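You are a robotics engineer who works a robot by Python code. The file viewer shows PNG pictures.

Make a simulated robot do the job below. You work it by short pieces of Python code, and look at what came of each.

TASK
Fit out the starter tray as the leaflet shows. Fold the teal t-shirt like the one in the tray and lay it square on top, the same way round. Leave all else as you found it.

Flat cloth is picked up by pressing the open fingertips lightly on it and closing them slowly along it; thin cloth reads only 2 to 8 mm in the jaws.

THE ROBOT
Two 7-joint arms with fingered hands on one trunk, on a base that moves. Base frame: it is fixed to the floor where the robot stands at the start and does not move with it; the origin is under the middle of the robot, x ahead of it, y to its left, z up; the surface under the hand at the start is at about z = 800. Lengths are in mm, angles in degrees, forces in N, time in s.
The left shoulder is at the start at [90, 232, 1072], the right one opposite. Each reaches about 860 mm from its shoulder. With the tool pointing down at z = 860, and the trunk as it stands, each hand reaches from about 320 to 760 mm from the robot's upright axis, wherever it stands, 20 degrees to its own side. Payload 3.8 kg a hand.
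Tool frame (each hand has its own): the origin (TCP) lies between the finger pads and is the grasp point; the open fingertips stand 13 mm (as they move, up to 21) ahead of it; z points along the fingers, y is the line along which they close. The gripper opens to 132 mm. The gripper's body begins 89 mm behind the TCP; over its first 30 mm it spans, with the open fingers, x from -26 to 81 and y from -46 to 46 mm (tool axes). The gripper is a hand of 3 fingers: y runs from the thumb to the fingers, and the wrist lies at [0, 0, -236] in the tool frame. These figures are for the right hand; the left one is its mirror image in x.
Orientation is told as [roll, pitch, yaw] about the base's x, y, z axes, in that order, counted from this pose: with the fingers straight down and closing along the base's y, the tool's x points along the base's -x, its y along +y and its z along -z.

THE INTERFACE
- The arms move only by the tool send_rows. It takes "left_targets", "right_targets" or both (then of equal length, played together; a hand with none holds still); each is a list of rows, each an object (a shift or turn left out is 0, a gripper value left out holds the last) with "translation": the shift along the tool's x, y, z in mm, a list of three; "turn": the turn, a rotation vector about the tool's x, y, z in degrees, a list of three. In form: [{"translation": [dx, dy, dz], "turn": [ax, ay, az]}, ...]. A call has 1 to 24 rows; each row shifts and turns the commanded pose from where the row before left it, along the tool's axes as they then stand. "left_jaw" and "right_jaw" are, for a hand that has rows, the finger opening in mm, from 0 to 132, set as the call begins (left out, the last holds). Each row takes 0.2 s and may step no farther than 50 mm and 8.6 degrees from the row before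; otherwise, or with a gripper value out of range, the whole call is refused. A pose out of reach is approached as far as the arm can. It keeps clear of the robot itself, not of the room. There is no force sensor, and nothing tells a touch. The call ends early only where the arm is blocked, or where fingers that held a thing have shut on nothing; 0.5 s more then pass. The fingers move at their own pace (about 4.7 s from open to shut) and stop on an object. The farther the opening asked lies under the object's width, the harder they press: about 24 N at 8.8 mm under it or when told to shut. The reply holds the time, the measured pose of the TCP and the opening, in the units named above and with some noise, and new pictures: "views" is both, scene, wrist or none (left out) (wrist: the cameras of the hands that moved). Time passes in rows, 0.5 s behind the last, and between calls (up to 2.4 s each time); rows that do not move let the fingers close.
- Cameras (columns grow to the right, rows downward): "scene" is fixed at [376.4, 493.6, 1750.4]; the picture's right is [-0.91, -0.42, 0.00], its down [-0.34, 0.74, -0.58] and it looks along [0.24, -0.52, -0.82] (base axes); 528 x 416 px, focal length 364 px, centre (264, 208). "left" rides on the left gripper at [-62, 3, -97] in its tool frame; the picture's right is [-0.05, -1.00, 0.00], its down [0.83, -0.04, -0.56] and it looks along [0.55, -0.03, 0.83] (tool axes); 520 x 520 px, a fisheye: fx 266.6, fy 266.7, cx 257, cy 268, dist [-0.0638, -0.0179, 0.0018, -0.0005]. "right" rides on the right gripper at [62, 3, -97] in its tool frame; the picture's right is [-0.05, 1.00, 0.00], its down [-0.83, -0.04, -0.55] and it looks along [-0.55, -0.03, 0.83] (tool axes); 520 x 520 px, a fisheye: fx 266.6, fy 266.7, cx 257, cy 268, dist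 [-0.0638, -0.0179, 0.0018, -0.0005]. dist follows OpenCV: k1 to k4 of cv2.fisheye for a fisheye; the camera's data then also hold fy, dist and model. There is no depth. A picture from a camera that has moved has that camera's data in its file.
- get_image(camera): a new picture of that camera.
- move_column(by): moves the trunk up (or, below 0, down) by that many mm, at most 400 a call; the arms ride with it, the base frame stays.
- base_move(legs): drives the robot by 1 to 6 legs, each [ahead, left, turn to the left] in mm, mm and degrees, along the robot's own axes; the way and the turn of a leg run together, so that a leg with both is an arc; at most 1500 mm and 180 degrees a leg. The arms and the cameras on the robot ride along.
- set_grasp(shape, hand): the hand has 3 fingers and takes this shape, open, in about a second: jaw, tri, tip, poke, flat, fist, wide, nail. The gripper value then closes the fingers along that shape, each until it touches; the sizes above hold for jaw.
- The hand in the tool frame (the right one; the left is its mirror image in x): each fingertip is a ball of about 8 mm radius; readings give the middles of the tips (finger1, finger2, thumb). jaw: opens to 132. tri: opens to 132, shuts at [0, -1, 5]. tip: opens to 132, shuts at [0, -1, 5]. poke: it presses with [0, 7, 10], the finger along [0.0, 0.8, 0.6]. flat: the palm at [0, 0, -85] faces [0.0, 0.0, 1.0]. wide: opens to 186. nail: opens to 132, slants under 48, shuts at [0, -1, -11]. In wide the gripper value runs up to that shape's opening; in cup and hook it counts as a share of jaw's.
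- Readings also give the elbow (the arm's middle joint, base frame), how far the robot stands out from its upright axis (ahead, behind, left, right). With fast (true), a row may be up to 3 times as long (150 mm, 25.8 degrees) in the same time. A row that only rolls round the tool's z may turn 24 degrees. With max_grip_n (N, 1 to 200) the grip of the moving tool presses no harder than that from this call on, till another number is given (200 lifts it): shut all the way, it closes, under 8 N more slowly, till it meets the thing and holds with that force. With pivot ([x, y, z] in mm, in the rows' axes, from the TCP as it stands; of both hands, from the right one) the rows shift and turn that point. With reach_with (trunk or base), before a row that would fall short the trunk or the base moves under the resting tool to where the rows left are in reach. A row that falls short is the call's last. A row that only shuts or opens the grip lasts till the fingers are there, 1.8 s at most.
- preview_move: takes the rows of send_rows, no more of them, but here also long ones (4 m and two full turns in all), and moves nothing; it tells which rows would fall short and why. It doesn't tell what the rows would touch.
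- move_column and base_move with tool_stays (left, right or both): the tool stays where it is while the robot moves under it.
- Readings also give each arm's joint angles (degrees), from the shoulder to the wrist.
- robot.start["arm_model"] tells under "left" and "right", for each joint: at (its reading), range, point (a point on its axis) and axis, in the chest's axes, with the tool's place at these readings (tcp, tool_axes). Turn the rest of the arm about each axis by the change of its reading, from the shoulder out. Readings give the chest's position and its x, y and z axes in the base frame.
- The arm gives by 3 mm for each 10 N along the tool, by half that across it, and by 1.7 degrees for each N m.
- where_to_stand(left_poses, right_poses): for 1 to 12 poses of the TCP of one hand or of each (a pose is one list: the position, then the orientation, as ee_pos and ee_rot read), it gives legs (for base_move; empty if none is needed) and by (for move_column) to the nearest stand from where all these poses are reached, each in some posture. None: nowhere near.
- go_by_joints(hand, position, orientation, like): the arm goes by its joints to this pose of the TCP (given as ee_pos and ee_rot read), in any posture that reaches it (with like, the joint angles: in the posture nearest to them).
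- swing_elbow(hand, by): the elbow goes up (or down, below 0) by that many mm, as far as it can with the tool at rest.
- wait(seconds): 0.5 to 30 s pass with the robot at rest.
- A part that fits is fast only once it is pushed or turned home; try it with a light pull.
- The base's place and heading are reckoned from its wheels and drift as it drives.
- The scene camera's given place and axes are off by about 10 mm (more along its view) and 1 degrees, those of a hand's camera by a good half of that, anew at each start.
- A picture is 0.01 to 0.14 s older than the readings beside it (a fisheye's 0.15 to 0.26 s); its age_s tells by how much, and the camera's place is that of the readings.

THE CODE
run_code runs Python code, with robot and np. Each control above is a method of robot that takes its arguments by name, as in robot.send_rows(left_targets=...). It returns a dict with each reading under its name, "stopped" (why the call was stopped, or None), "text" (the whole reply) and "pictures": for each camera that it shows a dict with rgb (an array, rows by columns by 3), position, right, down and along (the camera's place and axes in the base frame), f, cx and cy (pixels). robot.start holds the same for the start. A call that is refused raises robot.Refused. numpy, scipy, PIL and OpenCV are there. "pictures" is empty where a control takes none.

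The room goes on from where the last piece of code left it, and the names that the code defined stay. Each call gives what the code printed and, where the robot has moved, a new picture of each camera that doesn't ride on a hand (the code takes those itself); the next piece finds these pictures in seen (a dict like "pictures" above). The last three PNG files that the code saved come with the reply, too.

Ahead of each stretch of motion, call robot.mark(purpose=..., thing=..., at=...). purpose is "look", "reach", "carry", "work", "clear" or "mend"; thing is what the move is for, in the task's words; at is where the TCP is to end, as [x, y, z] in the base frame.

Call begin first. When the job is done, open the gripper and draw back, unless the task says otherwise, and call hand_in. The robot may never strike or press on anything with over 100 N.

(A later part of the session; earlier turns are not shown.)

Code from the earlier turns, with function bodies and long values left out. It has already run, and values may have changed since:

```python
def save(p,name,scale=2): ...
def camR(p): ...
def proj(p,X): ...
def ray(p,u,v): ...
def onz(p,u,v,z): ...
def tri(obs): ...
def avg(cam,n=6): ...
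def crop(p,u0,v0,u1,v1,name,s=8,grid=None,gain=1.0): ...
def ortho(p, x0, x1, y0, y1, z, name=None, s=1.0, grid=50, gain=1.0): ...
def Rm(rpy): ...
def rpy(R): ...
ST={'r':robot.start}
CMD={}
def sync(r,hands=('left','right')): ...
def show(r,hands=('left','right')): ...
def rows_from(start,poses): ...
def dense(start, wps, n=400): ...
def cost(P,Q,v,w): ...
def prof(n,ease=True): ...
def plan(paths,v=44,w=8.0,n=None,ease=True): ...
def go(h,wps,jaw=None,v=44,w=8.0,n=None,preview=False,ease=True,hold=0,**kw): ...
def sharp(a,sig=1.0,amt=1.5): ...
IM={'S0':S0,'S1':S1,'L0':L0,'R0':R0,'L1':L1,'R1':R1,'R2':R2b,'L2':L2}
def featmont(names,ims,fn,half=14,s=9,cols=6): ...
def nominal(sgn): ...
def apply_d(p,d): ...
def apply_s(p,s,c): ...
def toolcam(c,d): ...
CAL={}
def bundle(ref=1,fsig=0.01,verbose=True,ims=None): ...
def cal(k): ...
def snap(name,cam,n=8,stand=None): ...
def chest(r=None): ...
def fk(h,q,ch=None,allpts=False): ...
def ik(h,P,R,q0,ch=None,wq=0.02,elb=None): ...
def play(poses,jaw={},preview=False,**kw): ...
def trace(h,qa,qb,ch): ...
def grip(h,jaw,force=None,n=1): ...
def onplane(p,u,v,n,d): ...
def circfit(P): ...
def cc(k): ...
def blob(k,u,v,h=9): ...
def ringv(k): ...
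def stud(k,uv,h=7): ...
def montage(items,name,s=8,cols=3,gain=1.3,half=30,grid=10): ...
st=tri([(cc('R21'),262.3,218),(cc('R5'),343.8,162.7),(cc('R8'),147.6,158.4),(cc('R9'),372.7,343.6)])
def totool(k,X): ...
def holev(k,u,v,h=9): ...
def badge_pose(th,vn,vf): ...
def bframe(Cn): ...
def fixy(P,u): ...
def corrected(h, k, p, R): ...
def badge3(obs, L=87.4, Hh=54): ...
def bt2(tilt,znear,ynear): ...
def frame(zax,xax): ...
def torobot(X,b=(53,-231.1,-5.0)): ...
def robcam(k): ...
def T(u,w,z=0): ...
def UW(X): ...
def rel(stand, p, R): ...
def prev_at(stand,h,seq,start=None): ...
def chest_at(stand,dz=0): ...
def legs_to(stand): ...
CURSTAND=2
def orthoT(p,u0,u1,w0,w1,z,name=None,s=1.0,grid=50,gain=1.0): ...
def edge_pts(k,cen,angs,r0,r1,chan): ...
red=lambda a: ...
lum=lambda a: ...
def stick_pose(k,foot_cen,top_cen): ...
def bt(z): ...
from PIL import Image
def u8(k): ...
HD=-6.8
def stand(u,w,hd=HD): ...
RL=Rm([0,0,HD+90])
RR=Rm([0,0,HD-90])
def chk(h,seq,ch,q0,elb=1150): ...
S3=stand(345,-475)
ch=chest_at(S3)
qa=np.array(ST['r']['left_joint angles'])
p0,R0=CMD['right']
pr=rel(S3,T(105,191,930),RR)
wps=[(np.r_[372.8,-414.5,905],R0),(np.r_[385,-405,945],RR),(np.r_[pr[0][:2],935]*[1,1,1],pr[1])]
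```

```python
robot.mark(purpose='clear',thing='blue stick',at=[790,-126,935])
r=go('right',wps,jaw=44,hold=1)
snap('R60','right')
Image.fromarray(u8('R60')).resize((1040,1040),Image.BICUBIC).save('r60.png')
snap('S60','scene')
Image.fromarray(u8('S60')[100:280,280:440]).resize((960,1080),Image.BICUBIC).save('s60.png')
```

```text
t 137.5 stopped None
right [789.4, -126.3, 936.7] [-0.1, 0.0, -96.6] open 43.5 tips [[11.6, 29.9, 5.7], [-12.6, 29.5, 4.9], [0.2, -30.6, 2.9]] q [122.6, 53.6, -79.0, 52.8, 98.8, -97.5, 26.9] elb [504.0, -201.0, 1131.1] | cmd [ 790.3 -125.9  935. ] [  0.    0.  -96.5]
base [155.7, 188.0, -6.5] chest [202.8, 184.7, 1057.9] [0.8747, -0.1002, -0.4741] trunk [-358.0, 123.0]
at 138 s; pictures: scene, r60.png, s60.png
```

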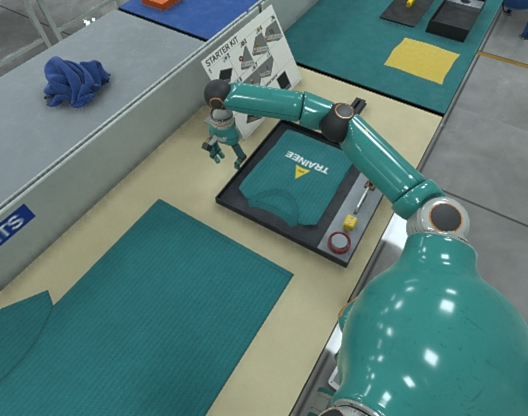

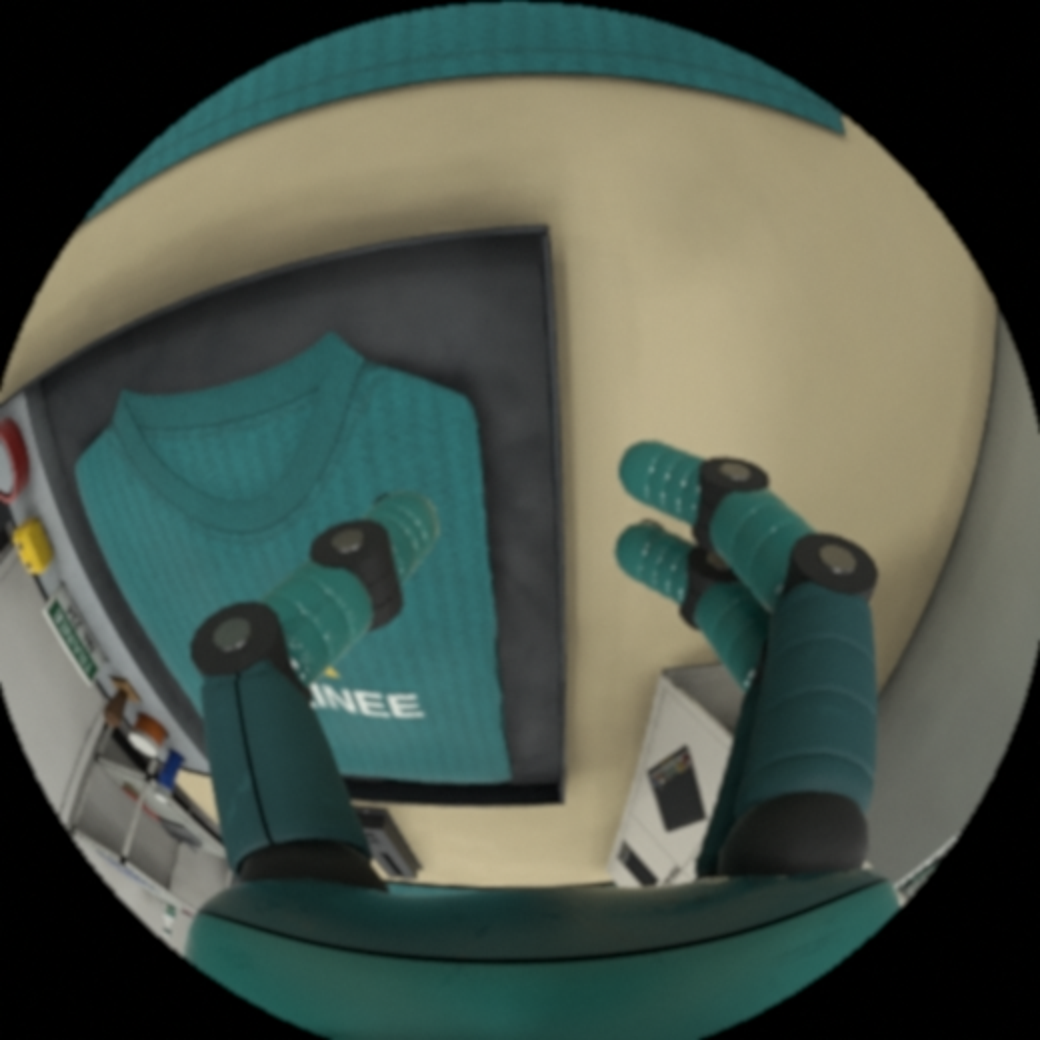

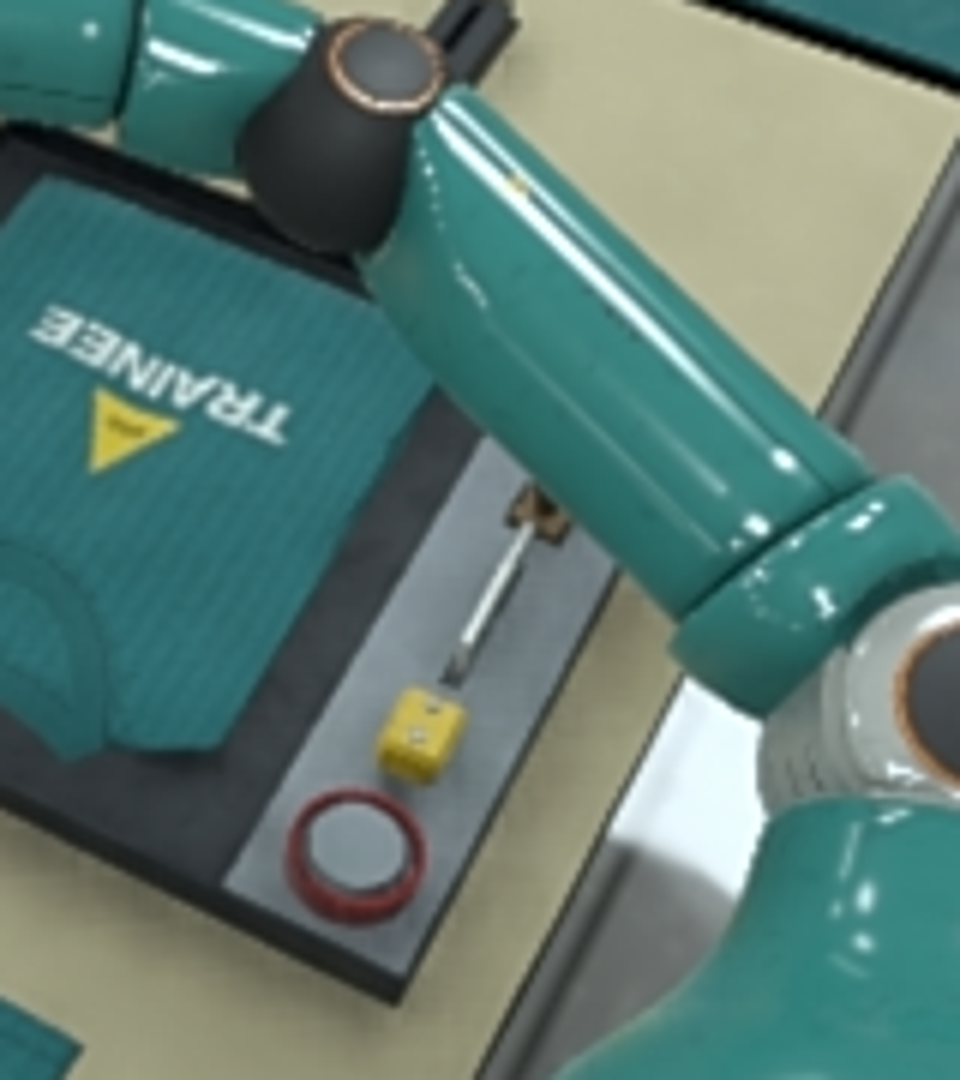

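```python
robot.mark(purpose='reach',thing='teal t-shirt',at=[float(x) for x in T(105,191,935)])
lg=legs_to(S3); print(lg)
r=robot.base_move(legs=lg if isinstance(lg[0],(list,tuple)) else [lg]); ST['r']=r; sync(r); show(r)
P=T(604,62,935)
robot.mark(purpose='reach',thing='teal t-shirt',at=[float(x) for x in P])
r=robot.go_by_joints(hand='left',position=[float(x) for x in P],orientation=[0,0,HD+90],like=[124,76,-83,94,-75,91,45]); ST['r']=r; sync(r); show(r)
snap('L8','left'); snap('R61','right')
Image.fromarray(np.hstack([u8('L8'),u8('R61')])).resize((1560,780),Image.BICUBIC).save('lr.png')
orthoT(cc('L8'),400,850,-50,350,798,'oL.png',s=2)
orthoT(cc('R61'),-100,350,0,400,798,'oR.png',s=2)
```

```text
[-287.14286775681495, 178.76541443558372, -0.2999999999999998]
t 140.3 stopped None
left [327.2, 806.8, 1020.2] [0.0, 0.0, 78.1] open 132.0 tips [[-11.4, 73.8, 4.7], [11.8, 73.9, 5.2], [0.2, -75.5, 3.9]] q [60.0, 129.8, -24.3, 105.6, -54.1, 90.9, 9.2] elb [41.0, 891.0, 1234.0] | cmd [ 327.2  806.8 1020.2] [ 0.   0.  78.1]
right [524.1, 81.0, 936.1] [-0.1, 0.0, -96.9] open 43.5 tips [[11.6, 29.9, 5.7], [-12.6, 29.5, 4.9], [0.2, -30.6, 2.9]] q [122.5, 53.8, -79.0, 53.3, 98.8, -97.3, 27.1] elb [238.0, 7.0, 1130.8] | cmd [524.1  81.  936.1] [ -0.1   0.  -96.9]
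base [-104.6, 400.0, -6.8] chest [-60.7, 394.6, 1057.9] [0.8742, -0.1042, -0.4743] trunk [-359.0, 123.0]
t 143.1 stopped None
left [455.0, 592.9, 934.8] [-0.1, 0.0, 83.3] open 132.0 tips [[-11.4, 73.8, 4.7], [11.8, 73.9, 5.2], [0.2, -75.5, 3.9]] q [122.2, 77.4, -80.0, 97.2, -75.1, 92.7, 47.5] elb [257.8, 817.0, 1148.8] | cmd [455.  592.9 934.8] [-0.1  0.  83.3]
right [523.7, 81.1, 936.3] [0.0, 0.0, -96.9] open 43.5 tips [[11.6, 29.9, 5.7], [-12.6, 29.5, 4.9], [0.2, -30.6, 2.9]] q [122.5, 53.8, -79.0, 53.2, 98.8, -97.3, 27.1] elb [237.1, 7.1, 1131.0] | cmd [523.7  81.1 936.3] [  0.    0.  -96.9]
base [-104.7, 400.1, -6.8] chest [-61.0, 394.9, 1058.0] [0.8742, -0.1043, -0.4742] trunk [-359.0, 123.0]
at 143 s; pictures: scene, lr.png, oL.png, oR.png
```

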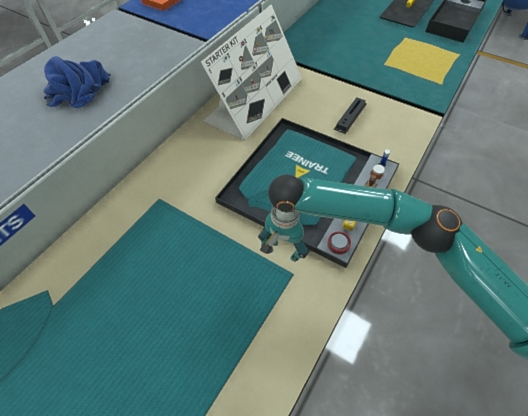

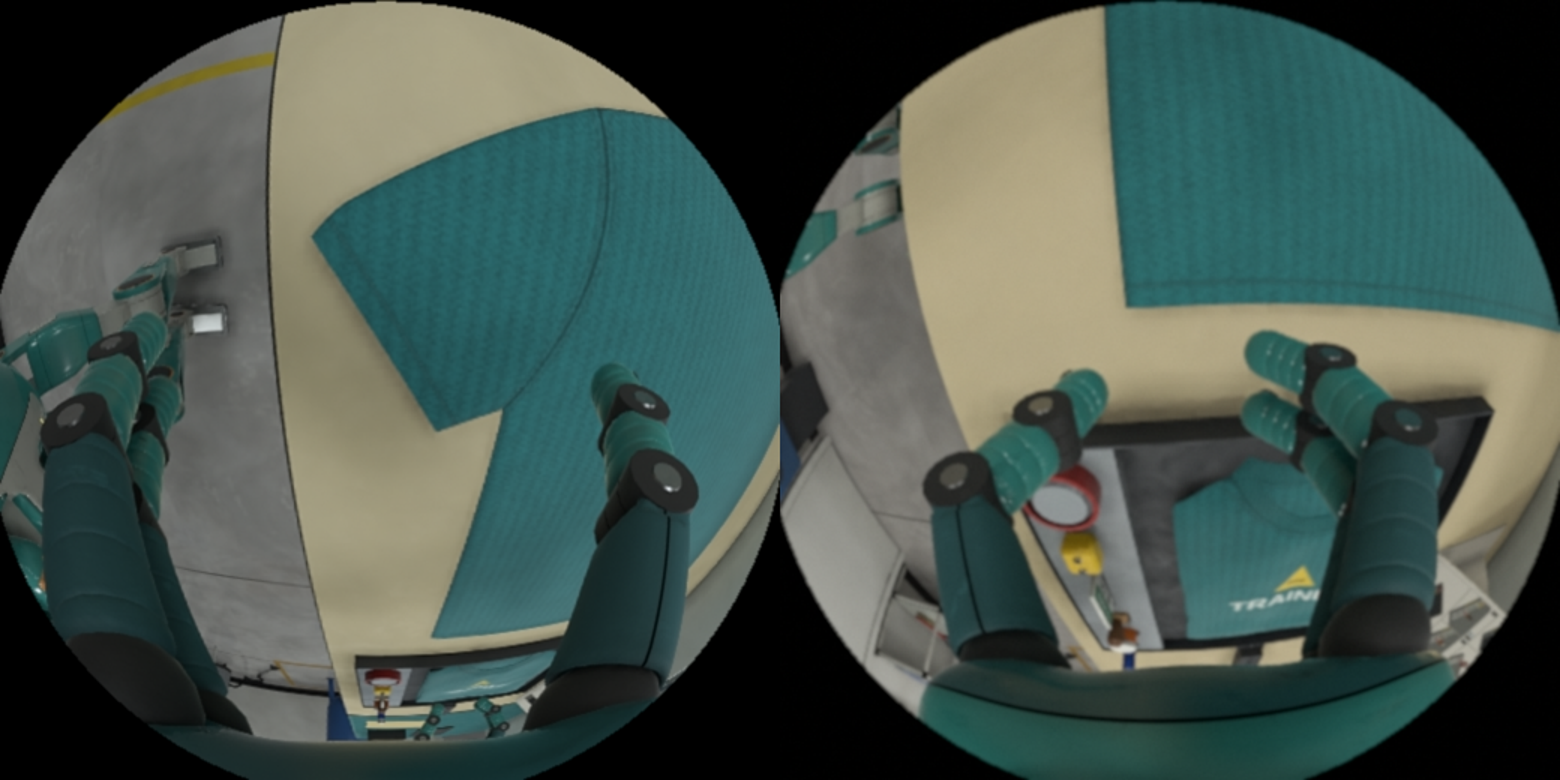

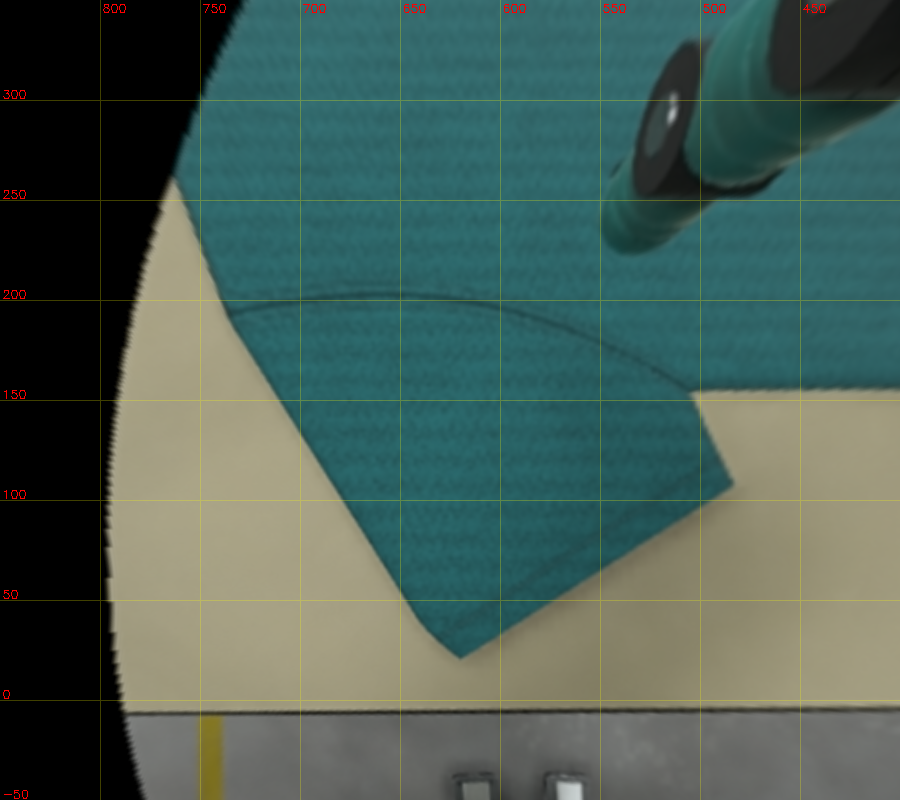

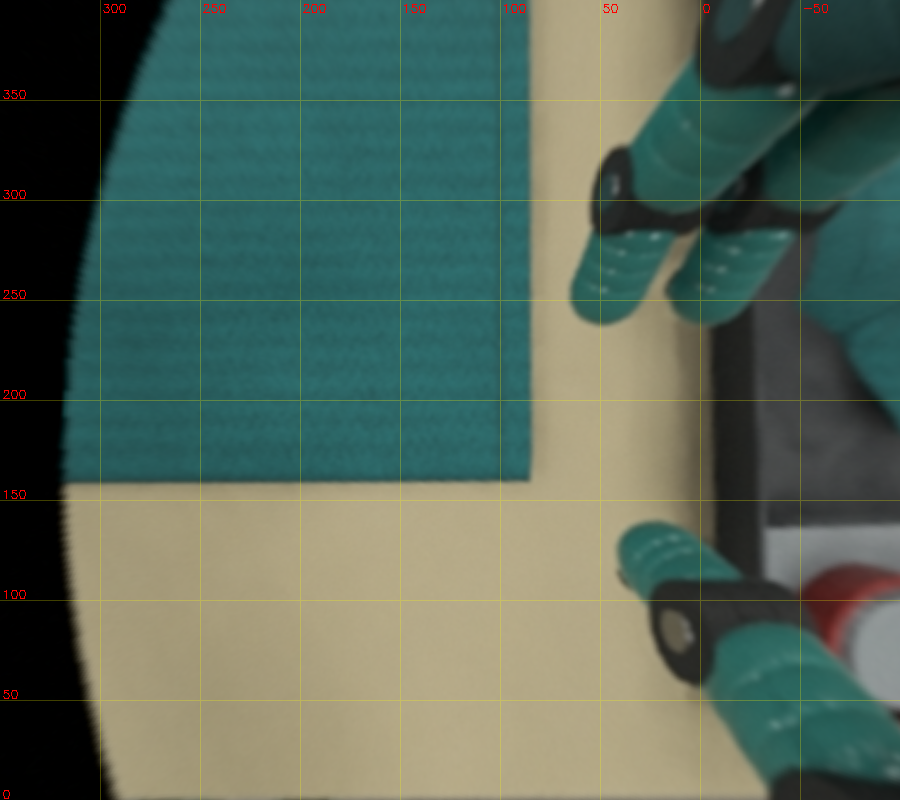

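```python
def both(wl,wr,v=44,w=8,n=None,jaw={},hold=0,preview=False,ease=True,**kw):
    d={}
    if wl: d['left']=wl
    if wr: d['right']=wr
    ps=plan(d,v=v,w=w,n=n,ease=ease)
    for h in ps: ps[h]=list(ps[h])+[ps[h][-1]]*hold
    if preview: return play(ps,preview=True)
    r=play(ps,jaw=jaw,**kw); st(r); return r
def st(r):
    print('t',r['time_s'],'stopped',r['stopped'],'base',np.round(UW(r['robot x, y, heading'][:2]+[0]),1),r['robot x, y, heading'][2],'chest z',r['chest position'][2])
    for h in ('left','right'):
        p=np.array(r[h+'_ee_pos']); c=CMD[h][0]
        print(' ',h,np.round(np.r_[UW(p),p[2]],1),r[h+'_ee_rot'],'dev',np.round(np.r_[UW(p)-UW(c),p[2]-c[2]],1),'open',r[h+'_opening'],r[h+'_fingertips'],'q',np.round(r[h+'_joint angles']))
def lr(n,sz=780):
    snap('L%d'%n,'left'); snap('R%d'%n,'right')
    Image.fromarray(np.hstack([u8('L%d'%n),u8('R%d'%n)])).resize((2*sz,sz),Image.BICUBIC).save('lr.png')
robot.mark(purpose='reach',thing='teal t-shirt',at=[float(x) for x in T(614,70,812)])
wl=[(T(614,70,822),RL)]; wr=[(T(108,198,822),RR)]
both(wl,wr,n=13,preview=True)
r=both(wl,wr,n=13,jaw={'left':44,'right':44},hold=1)
lr(100)
orthoT(cc('L100'),520,720,-20,180,798,'oL.png',s=4)
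orthoT(cc('R100'),20,220,100,300,798,'oR.png',s=4)
```

```text
13 rows: every row is in reach
t 146.3 stopped None base [ 346.8 -471.1] -6.8 chest z 1058.9
  left [613.1  70.3 821.8] [-0.1, 0.1, 83.3] dev [-0.9  0.3 -0.2] open 43.2 [[-12.5, 29.8, 5.6], [11.9, 29.3, 4.4], [0.0, -31.0, 4.0]] q [110.  76. -83.  98. -83.  80.  47.]
  right [108.1 197.7 822.4] [-0.1, -0.1, -96.8] dev [ 0.1 -0.3  0.4] open 43.5 [[11.6, 29.9, 5.7], [-12.6, 29.5, 4.9], [0.2, -30.6, 2.9]] q [112.  51. -80.  54.  96. -86.  28.]
at 146 s; pictures: scene, lr.png, oL.png, oR.png
```

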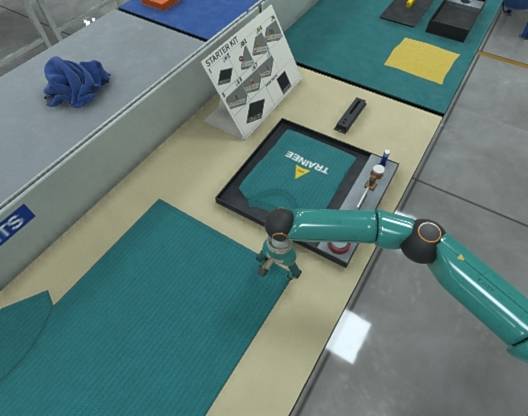

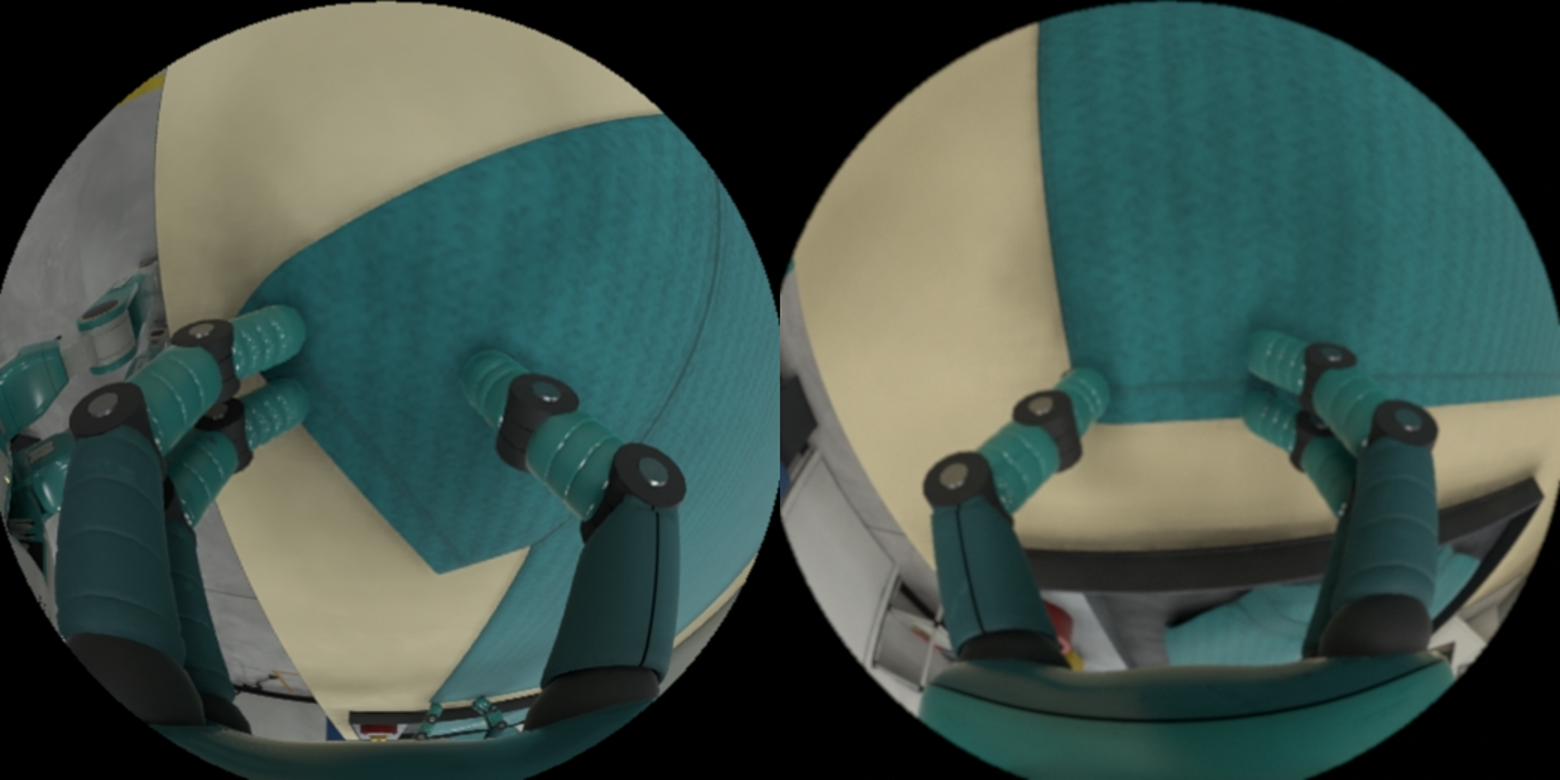

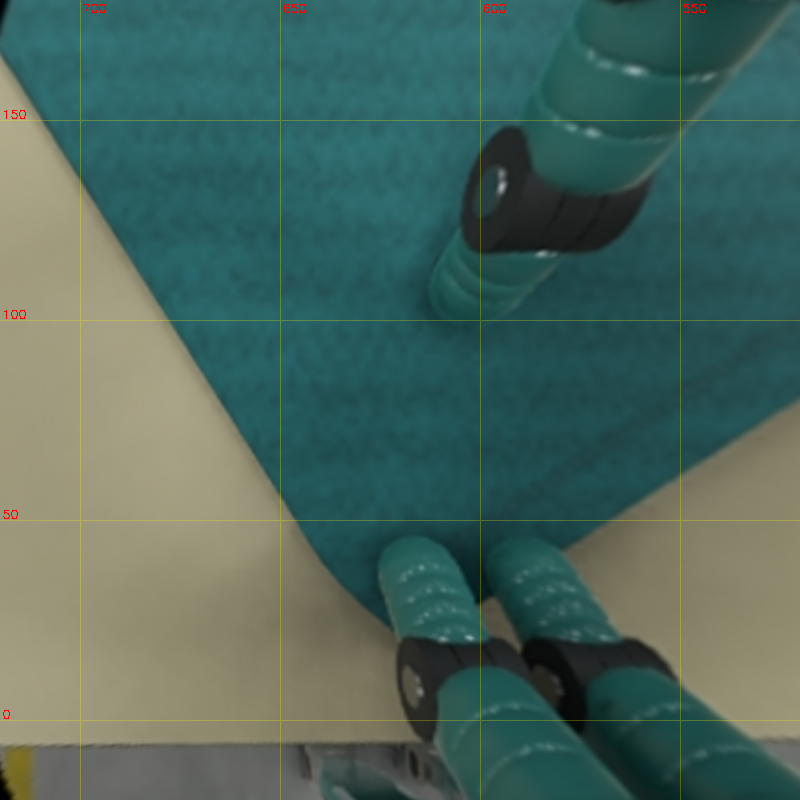

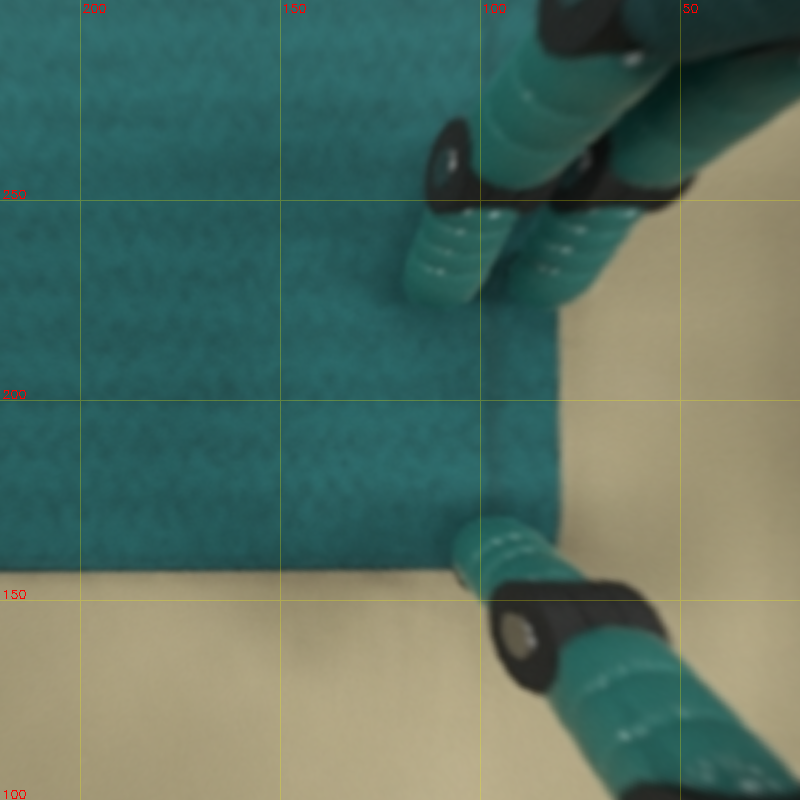

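```python
r=both([(T(612,70,813),RL)],[(T(107,198,813),RR)],v=4,hold=1)
lr(101)
```

```text
t 147.2 stopped None base [ 346.8 -471.1] -6.8 chest z 1059.2
  left [611.8  70.1 815.3] [0.0, 0.1, 83.3] dev [-0.2  0.1  2.3] open 43.5 [[-12.5, 29.8, 5.6], [11.9, 29.3, 4.4], [0.0, -31.0, 4.0]] q [109.  75. -83.  98. -84.  80.  47.]
  right [107.8 198.1 816.3] [0.3, 0.0, -96.8] dev [0.8 0.1 3.3] open 43.8 [[11.6, 29.9, 5.7], [-12.6, 29.5, 4.9], [0.2, -30.6, 2.9]] q [111.  51. -80.  55.  96. -85.  28.]
at 147 s; pictures: scene, lr.png
```

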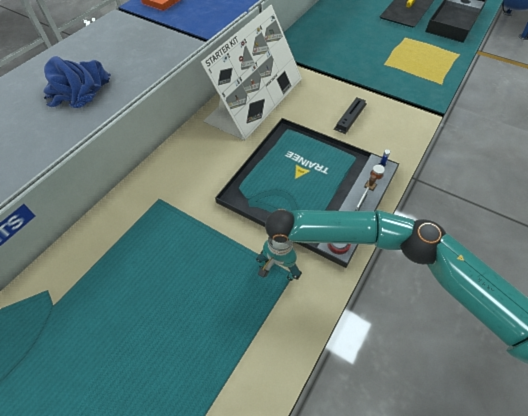

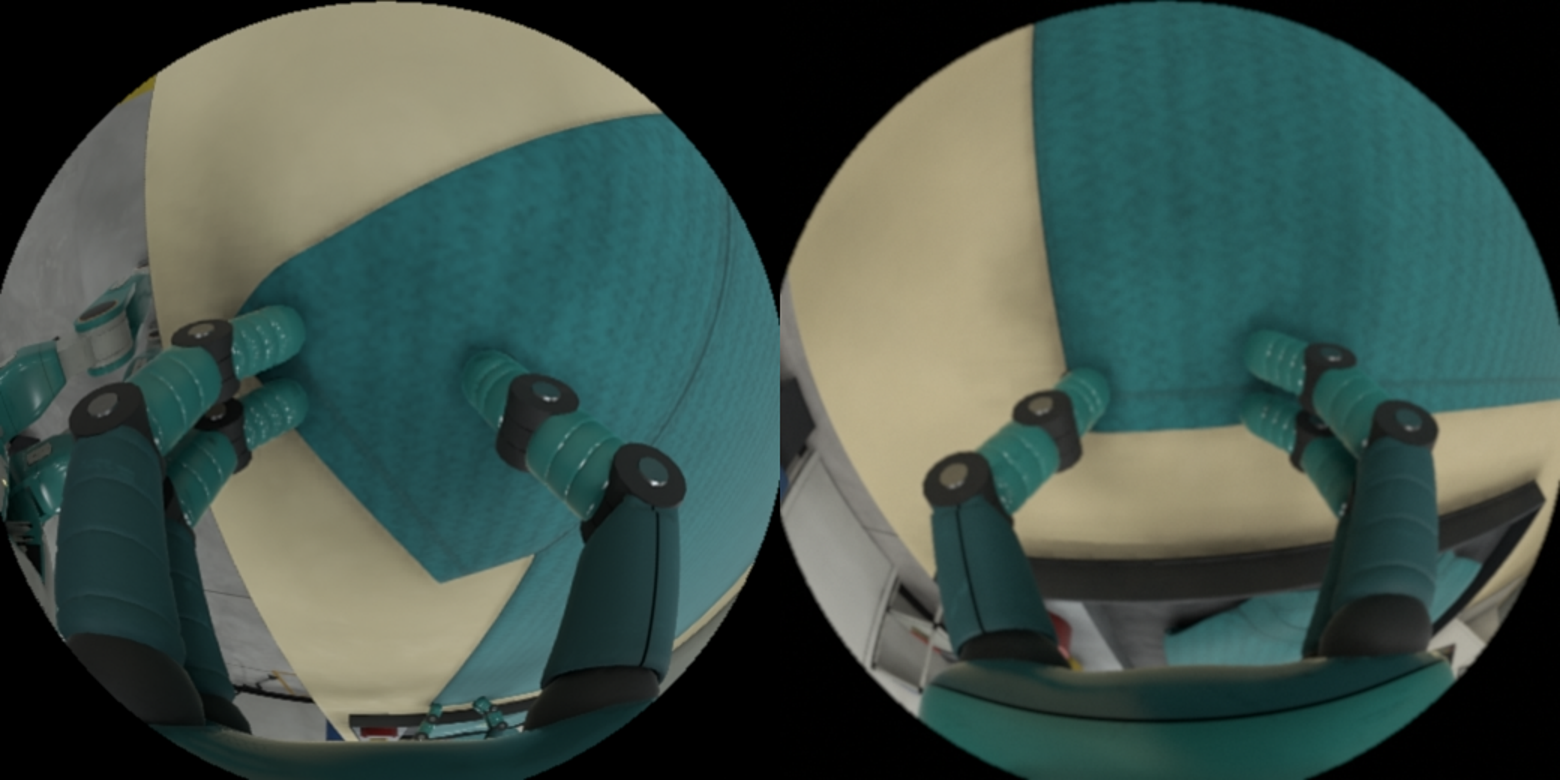

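```python
robot.mark(purpose='work',thing='teal t-shirt',at=[float(x) for x in T(612,70,814)])
pl=(T(612,70,813),RL); pr=(T(107,198,814),RR)
r=play({'left':[pl]*9,'right':[pr]*9},jaw={'left':0,'right':0}); st(r)
lr(102)
```

```text
t 149.5 stopped None base [ 346.8 -471.2] -6.8 chest z 1059.0
  left [610.9  69.3 815.3] [-0.2, 0.2, 83.2] dev [-1.1 -0.7  2.3] open 2.7 [[-12.3, 17.3, 5.0], [12.0, 5.6, 6.0], [-0.7, -9.8, 3.7]] q [110.  75. -83.  98. -84.  80.  47.]
  right [107.5 198.5 816.8] [0.3, -0.1, -96.8] dev [0.5 0.5 2.8] open 0.0 [[11.9, 13.7, 5.1], [-12.1, 11.9, 5.0], [-0.7, -0.9, 4.2]] q [112.  51. -80.  55.  96. -86.  28.]
at 151 s; pictures: scene, lr.png
```

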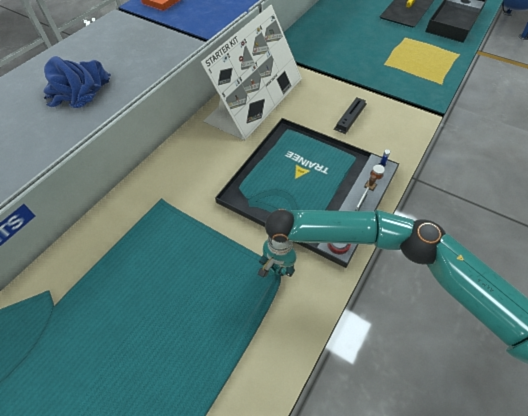

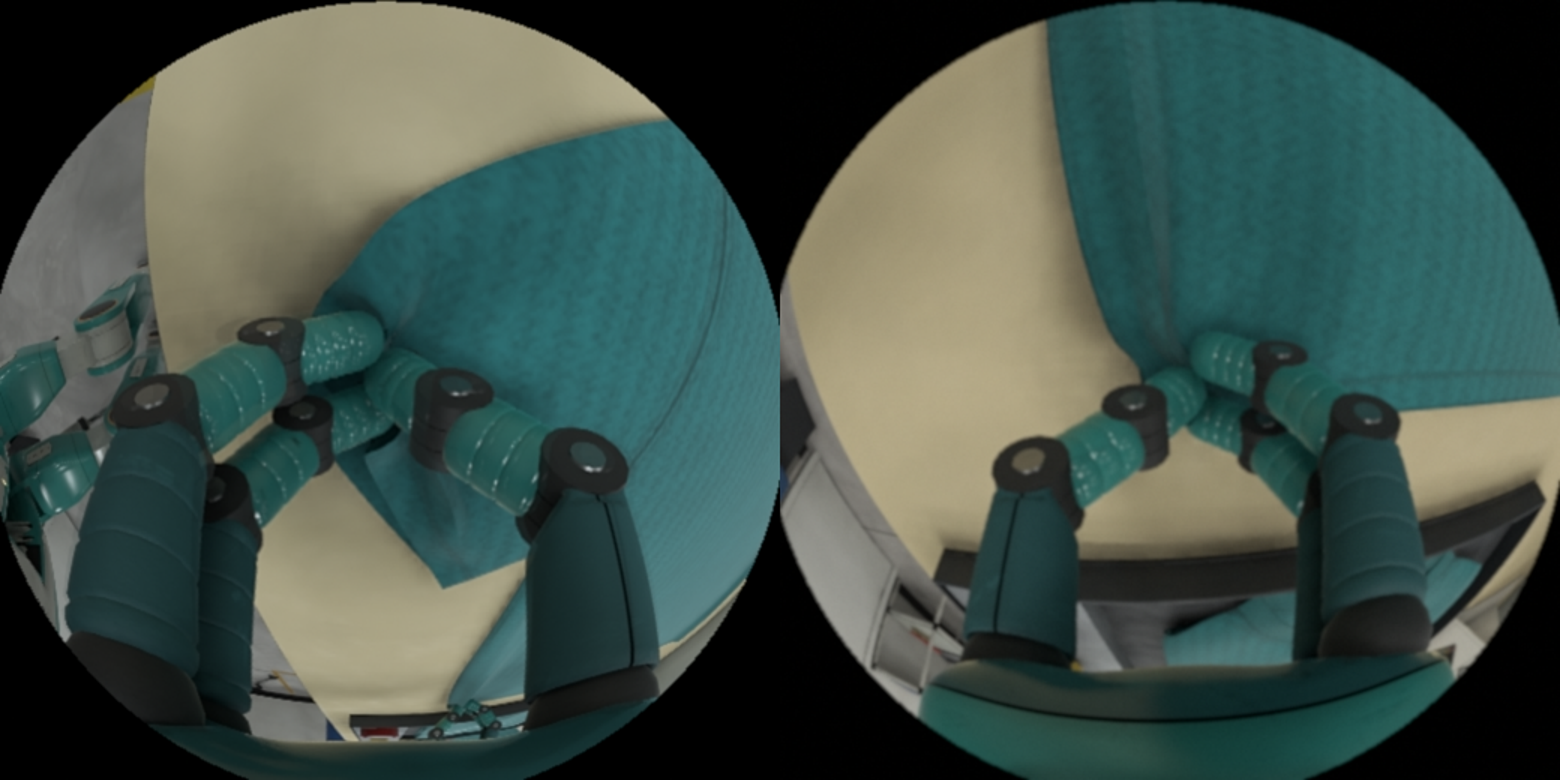

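```python
robot.mark(purpose='work',thing='teal t-shirt',at=[float(x) for x in T(612,-120,850)])
r=both([(T(612,68,826),RL),(T(612,50,840),RL)],[(T(107,196,827),RR),(T(107,178,840),RR)],v=10,hold=1)
lr(103)
```

```text
t 152.5 stopped None base [ 346.8 -471.1] -6.8 chest z 1058.8
  left [611.6  50.2 840.5] [-0.1, 0.1, 83.3] dev [-0.4  0.2  0.5] open 0.6 [[-11.7, 7.9, 2.6], [12.1, 3.1, 5.2], [0.0, -4.2, 1.7]] q [111.  78. -82. 103. -82.  82.  50.]
  right [107.  178.  840.7] [-0.1, 0.0, -96.9] dev [ 0.  -0.   0.7] open 0.0 [[12.0, 11.7, 5.1], [-11.9, 8.7, 4.1], [0.3, 1.6, 2.1]] q [113.  56. -79.  63.  96. -88.  32.]
at 153 s; pictures: scene, lr.png
```

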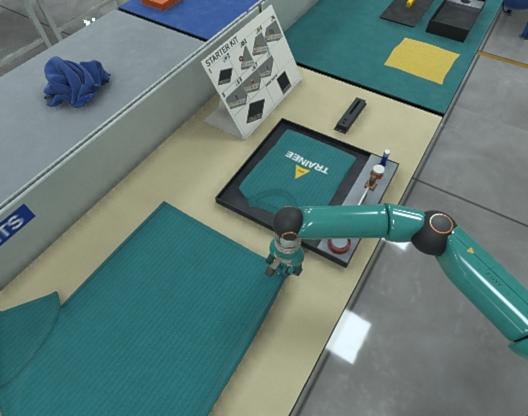

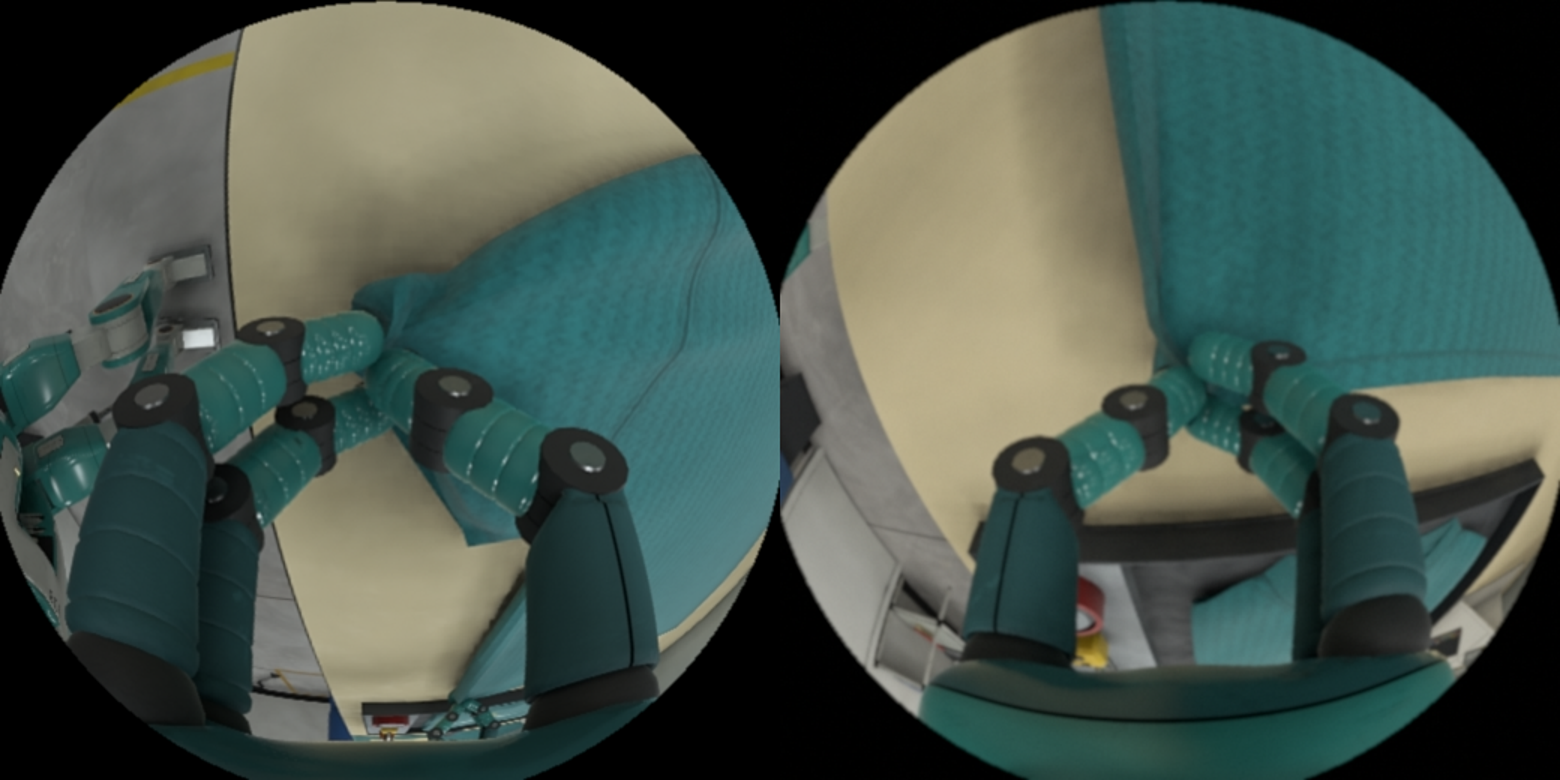

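```python
def sc(n,u0=-100,u1=800,w0=-150,w1=850,z=802,s=1.0):
    snap('S%d'%n,'scene'); c=apply_d(IM['S%d'%n],CAL['c']['S']); orthoT(c,u0,u1,w0,w1,z,'oS.png',s=s); return c
wl=[(T(612,-112,845),RL)]; wr=[(T(107,16,840),RR)]
both(wl,wr,v=24,preview=True)
r=both(wl,wr,v=24,hold=1)
lr(104); sc(104);
```

```text
8 rows: every row is in reach
t 155.1 stopped None base [ 346.8 -471.1] -6.8 chest z 1059.8
  left [ 612.2 -111.4  845. ] [0.3, -0.1, 82.9] dev [0.2 0.6 0. ] open 0.6 [[-11.7, 7.9, 2.6], [12.1, 3.1, 5.2], [0.0, -4.2, 1.7]] q [111.  97. -81. 139. -83.  79.  67.]
  right [107.   16.  840.3] [-0.1, 0.0, -96.9] dev [-0.   0.   0.3] open 0.0 [[12.0, 11.7, 5.1], [-11.9, 8.7, 4.1], [0.3, 1.6, 2.1]] q [109.  79. -78. 112.  97. -83.  58.]
at 169 s; pictures: scene, lr.png, oS.png
```

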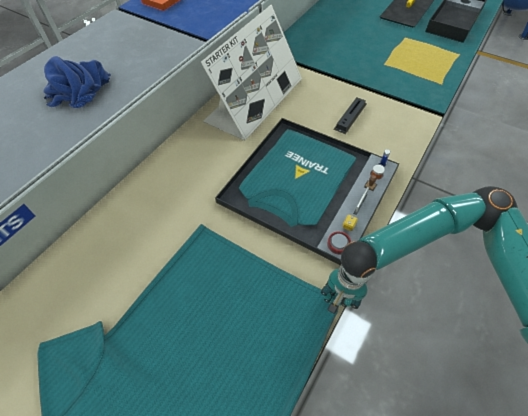

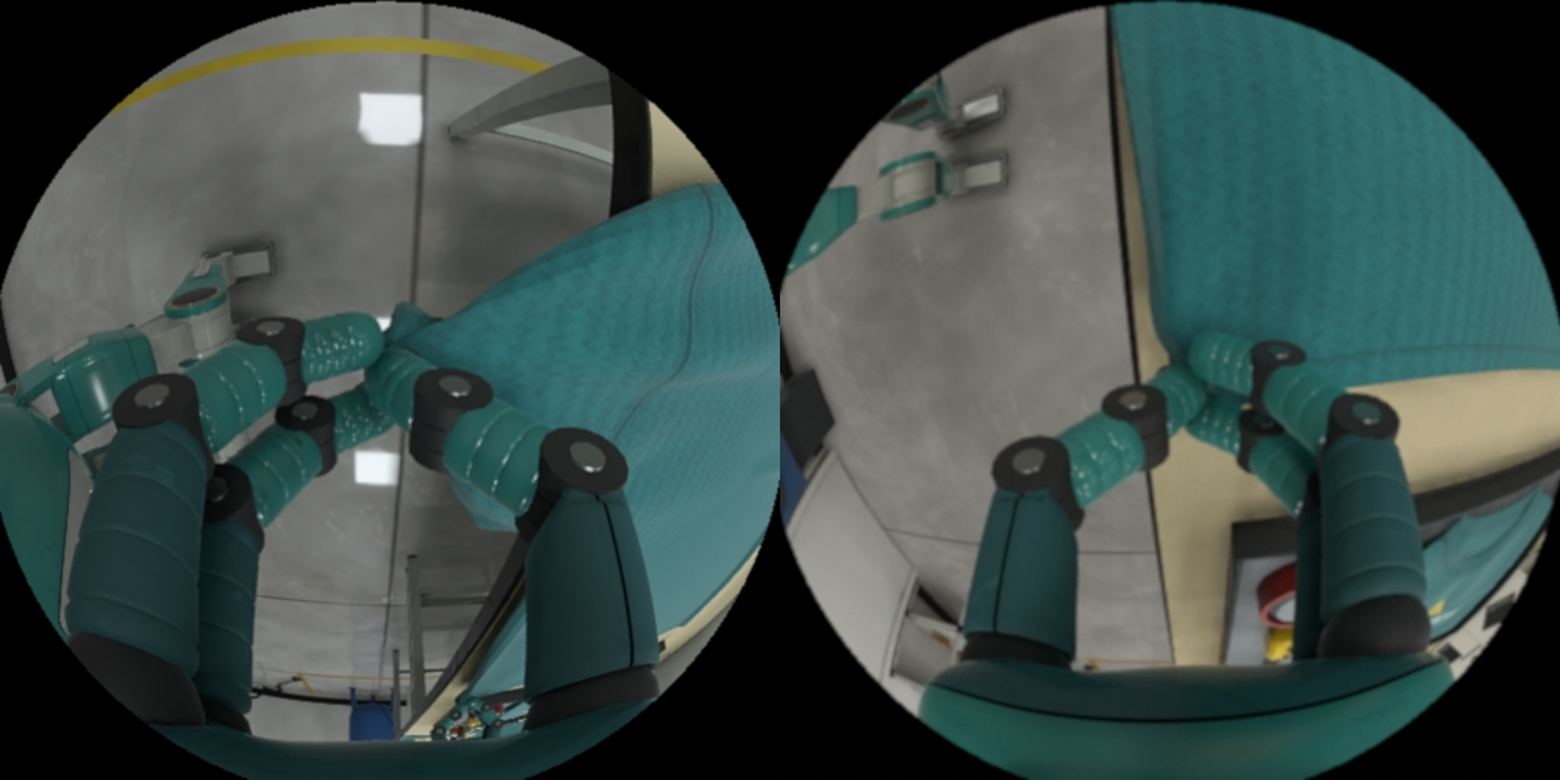

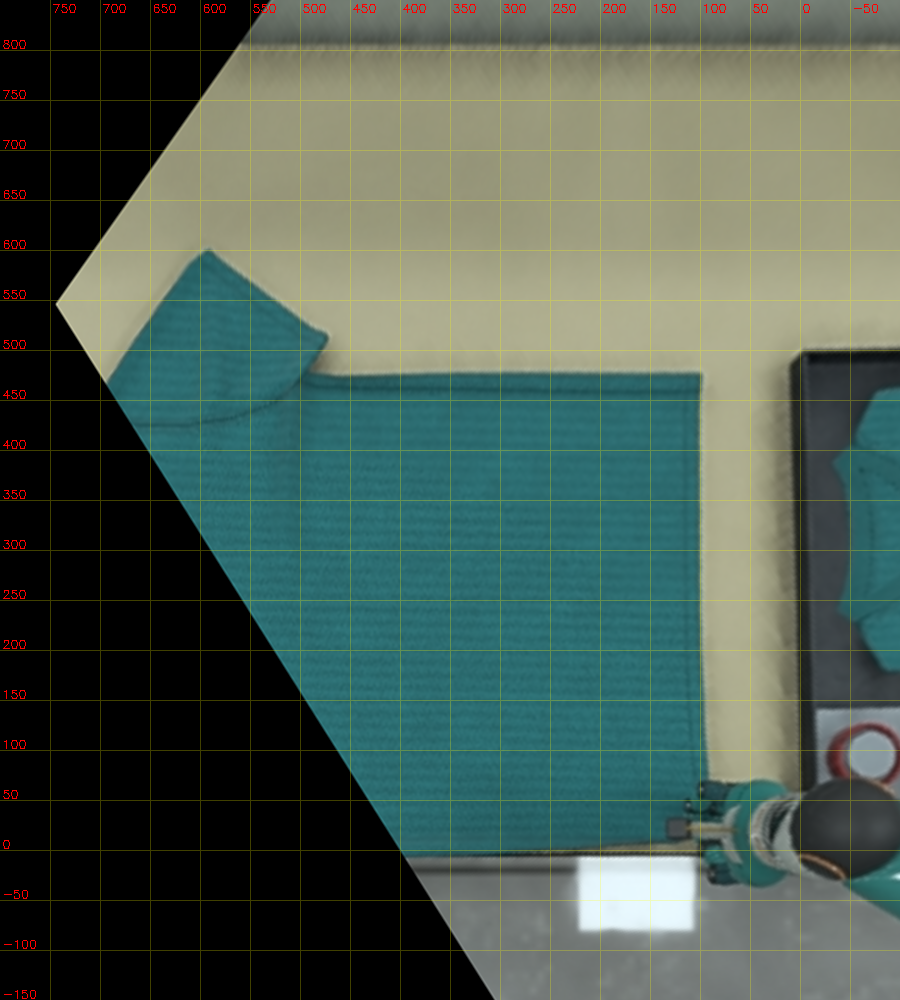

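```python
robot.mark(purpose='work',thing='teal t-shirt',at=[float(x) for x in T(612,278,825)])
wl=[(T(612,-60,915),RL),(T(612,10,972),RL),(T(612,86,998),RL)]
wr=[(T(107,36,860),RR),(T(107,60,876),RR),(T(107,88,882),RR)]
both(wl,wr,v=28,preview=True)
r=both(wl,wr,v=28,hold=1)
lr(105); sc(105);
```

```text
11 rows: every row is in reach
t 173.1 stopped None base [ 346.8 -471.1] -6.8 chest z 1057.1
  left [611.1  86.7 997.8] [0.1, -0.2, 83.3] dev [-0.9  0.7 -0.2] open 0.3 [[-11.7, 7.9, 2.6], [12.1, 3.1, 5.2], [0.0, -2.9, 2.3]] q [127.  73. -76.  85. -74. 102.  42.]
  right [107.4  87.8 882.6] [0.0, 0.0, -96.8] dev [ 0.4 -0.2  0.6] open 0.0 [[12.0, 11.7, 5.1], [-11.9, 8.7, 4.1], [0.3, 1.6, 2.1]] q [115.  71. -78.  93. 100. -89.  48.]
at 174 s; pictures: scene, lr.png, oS.png
```

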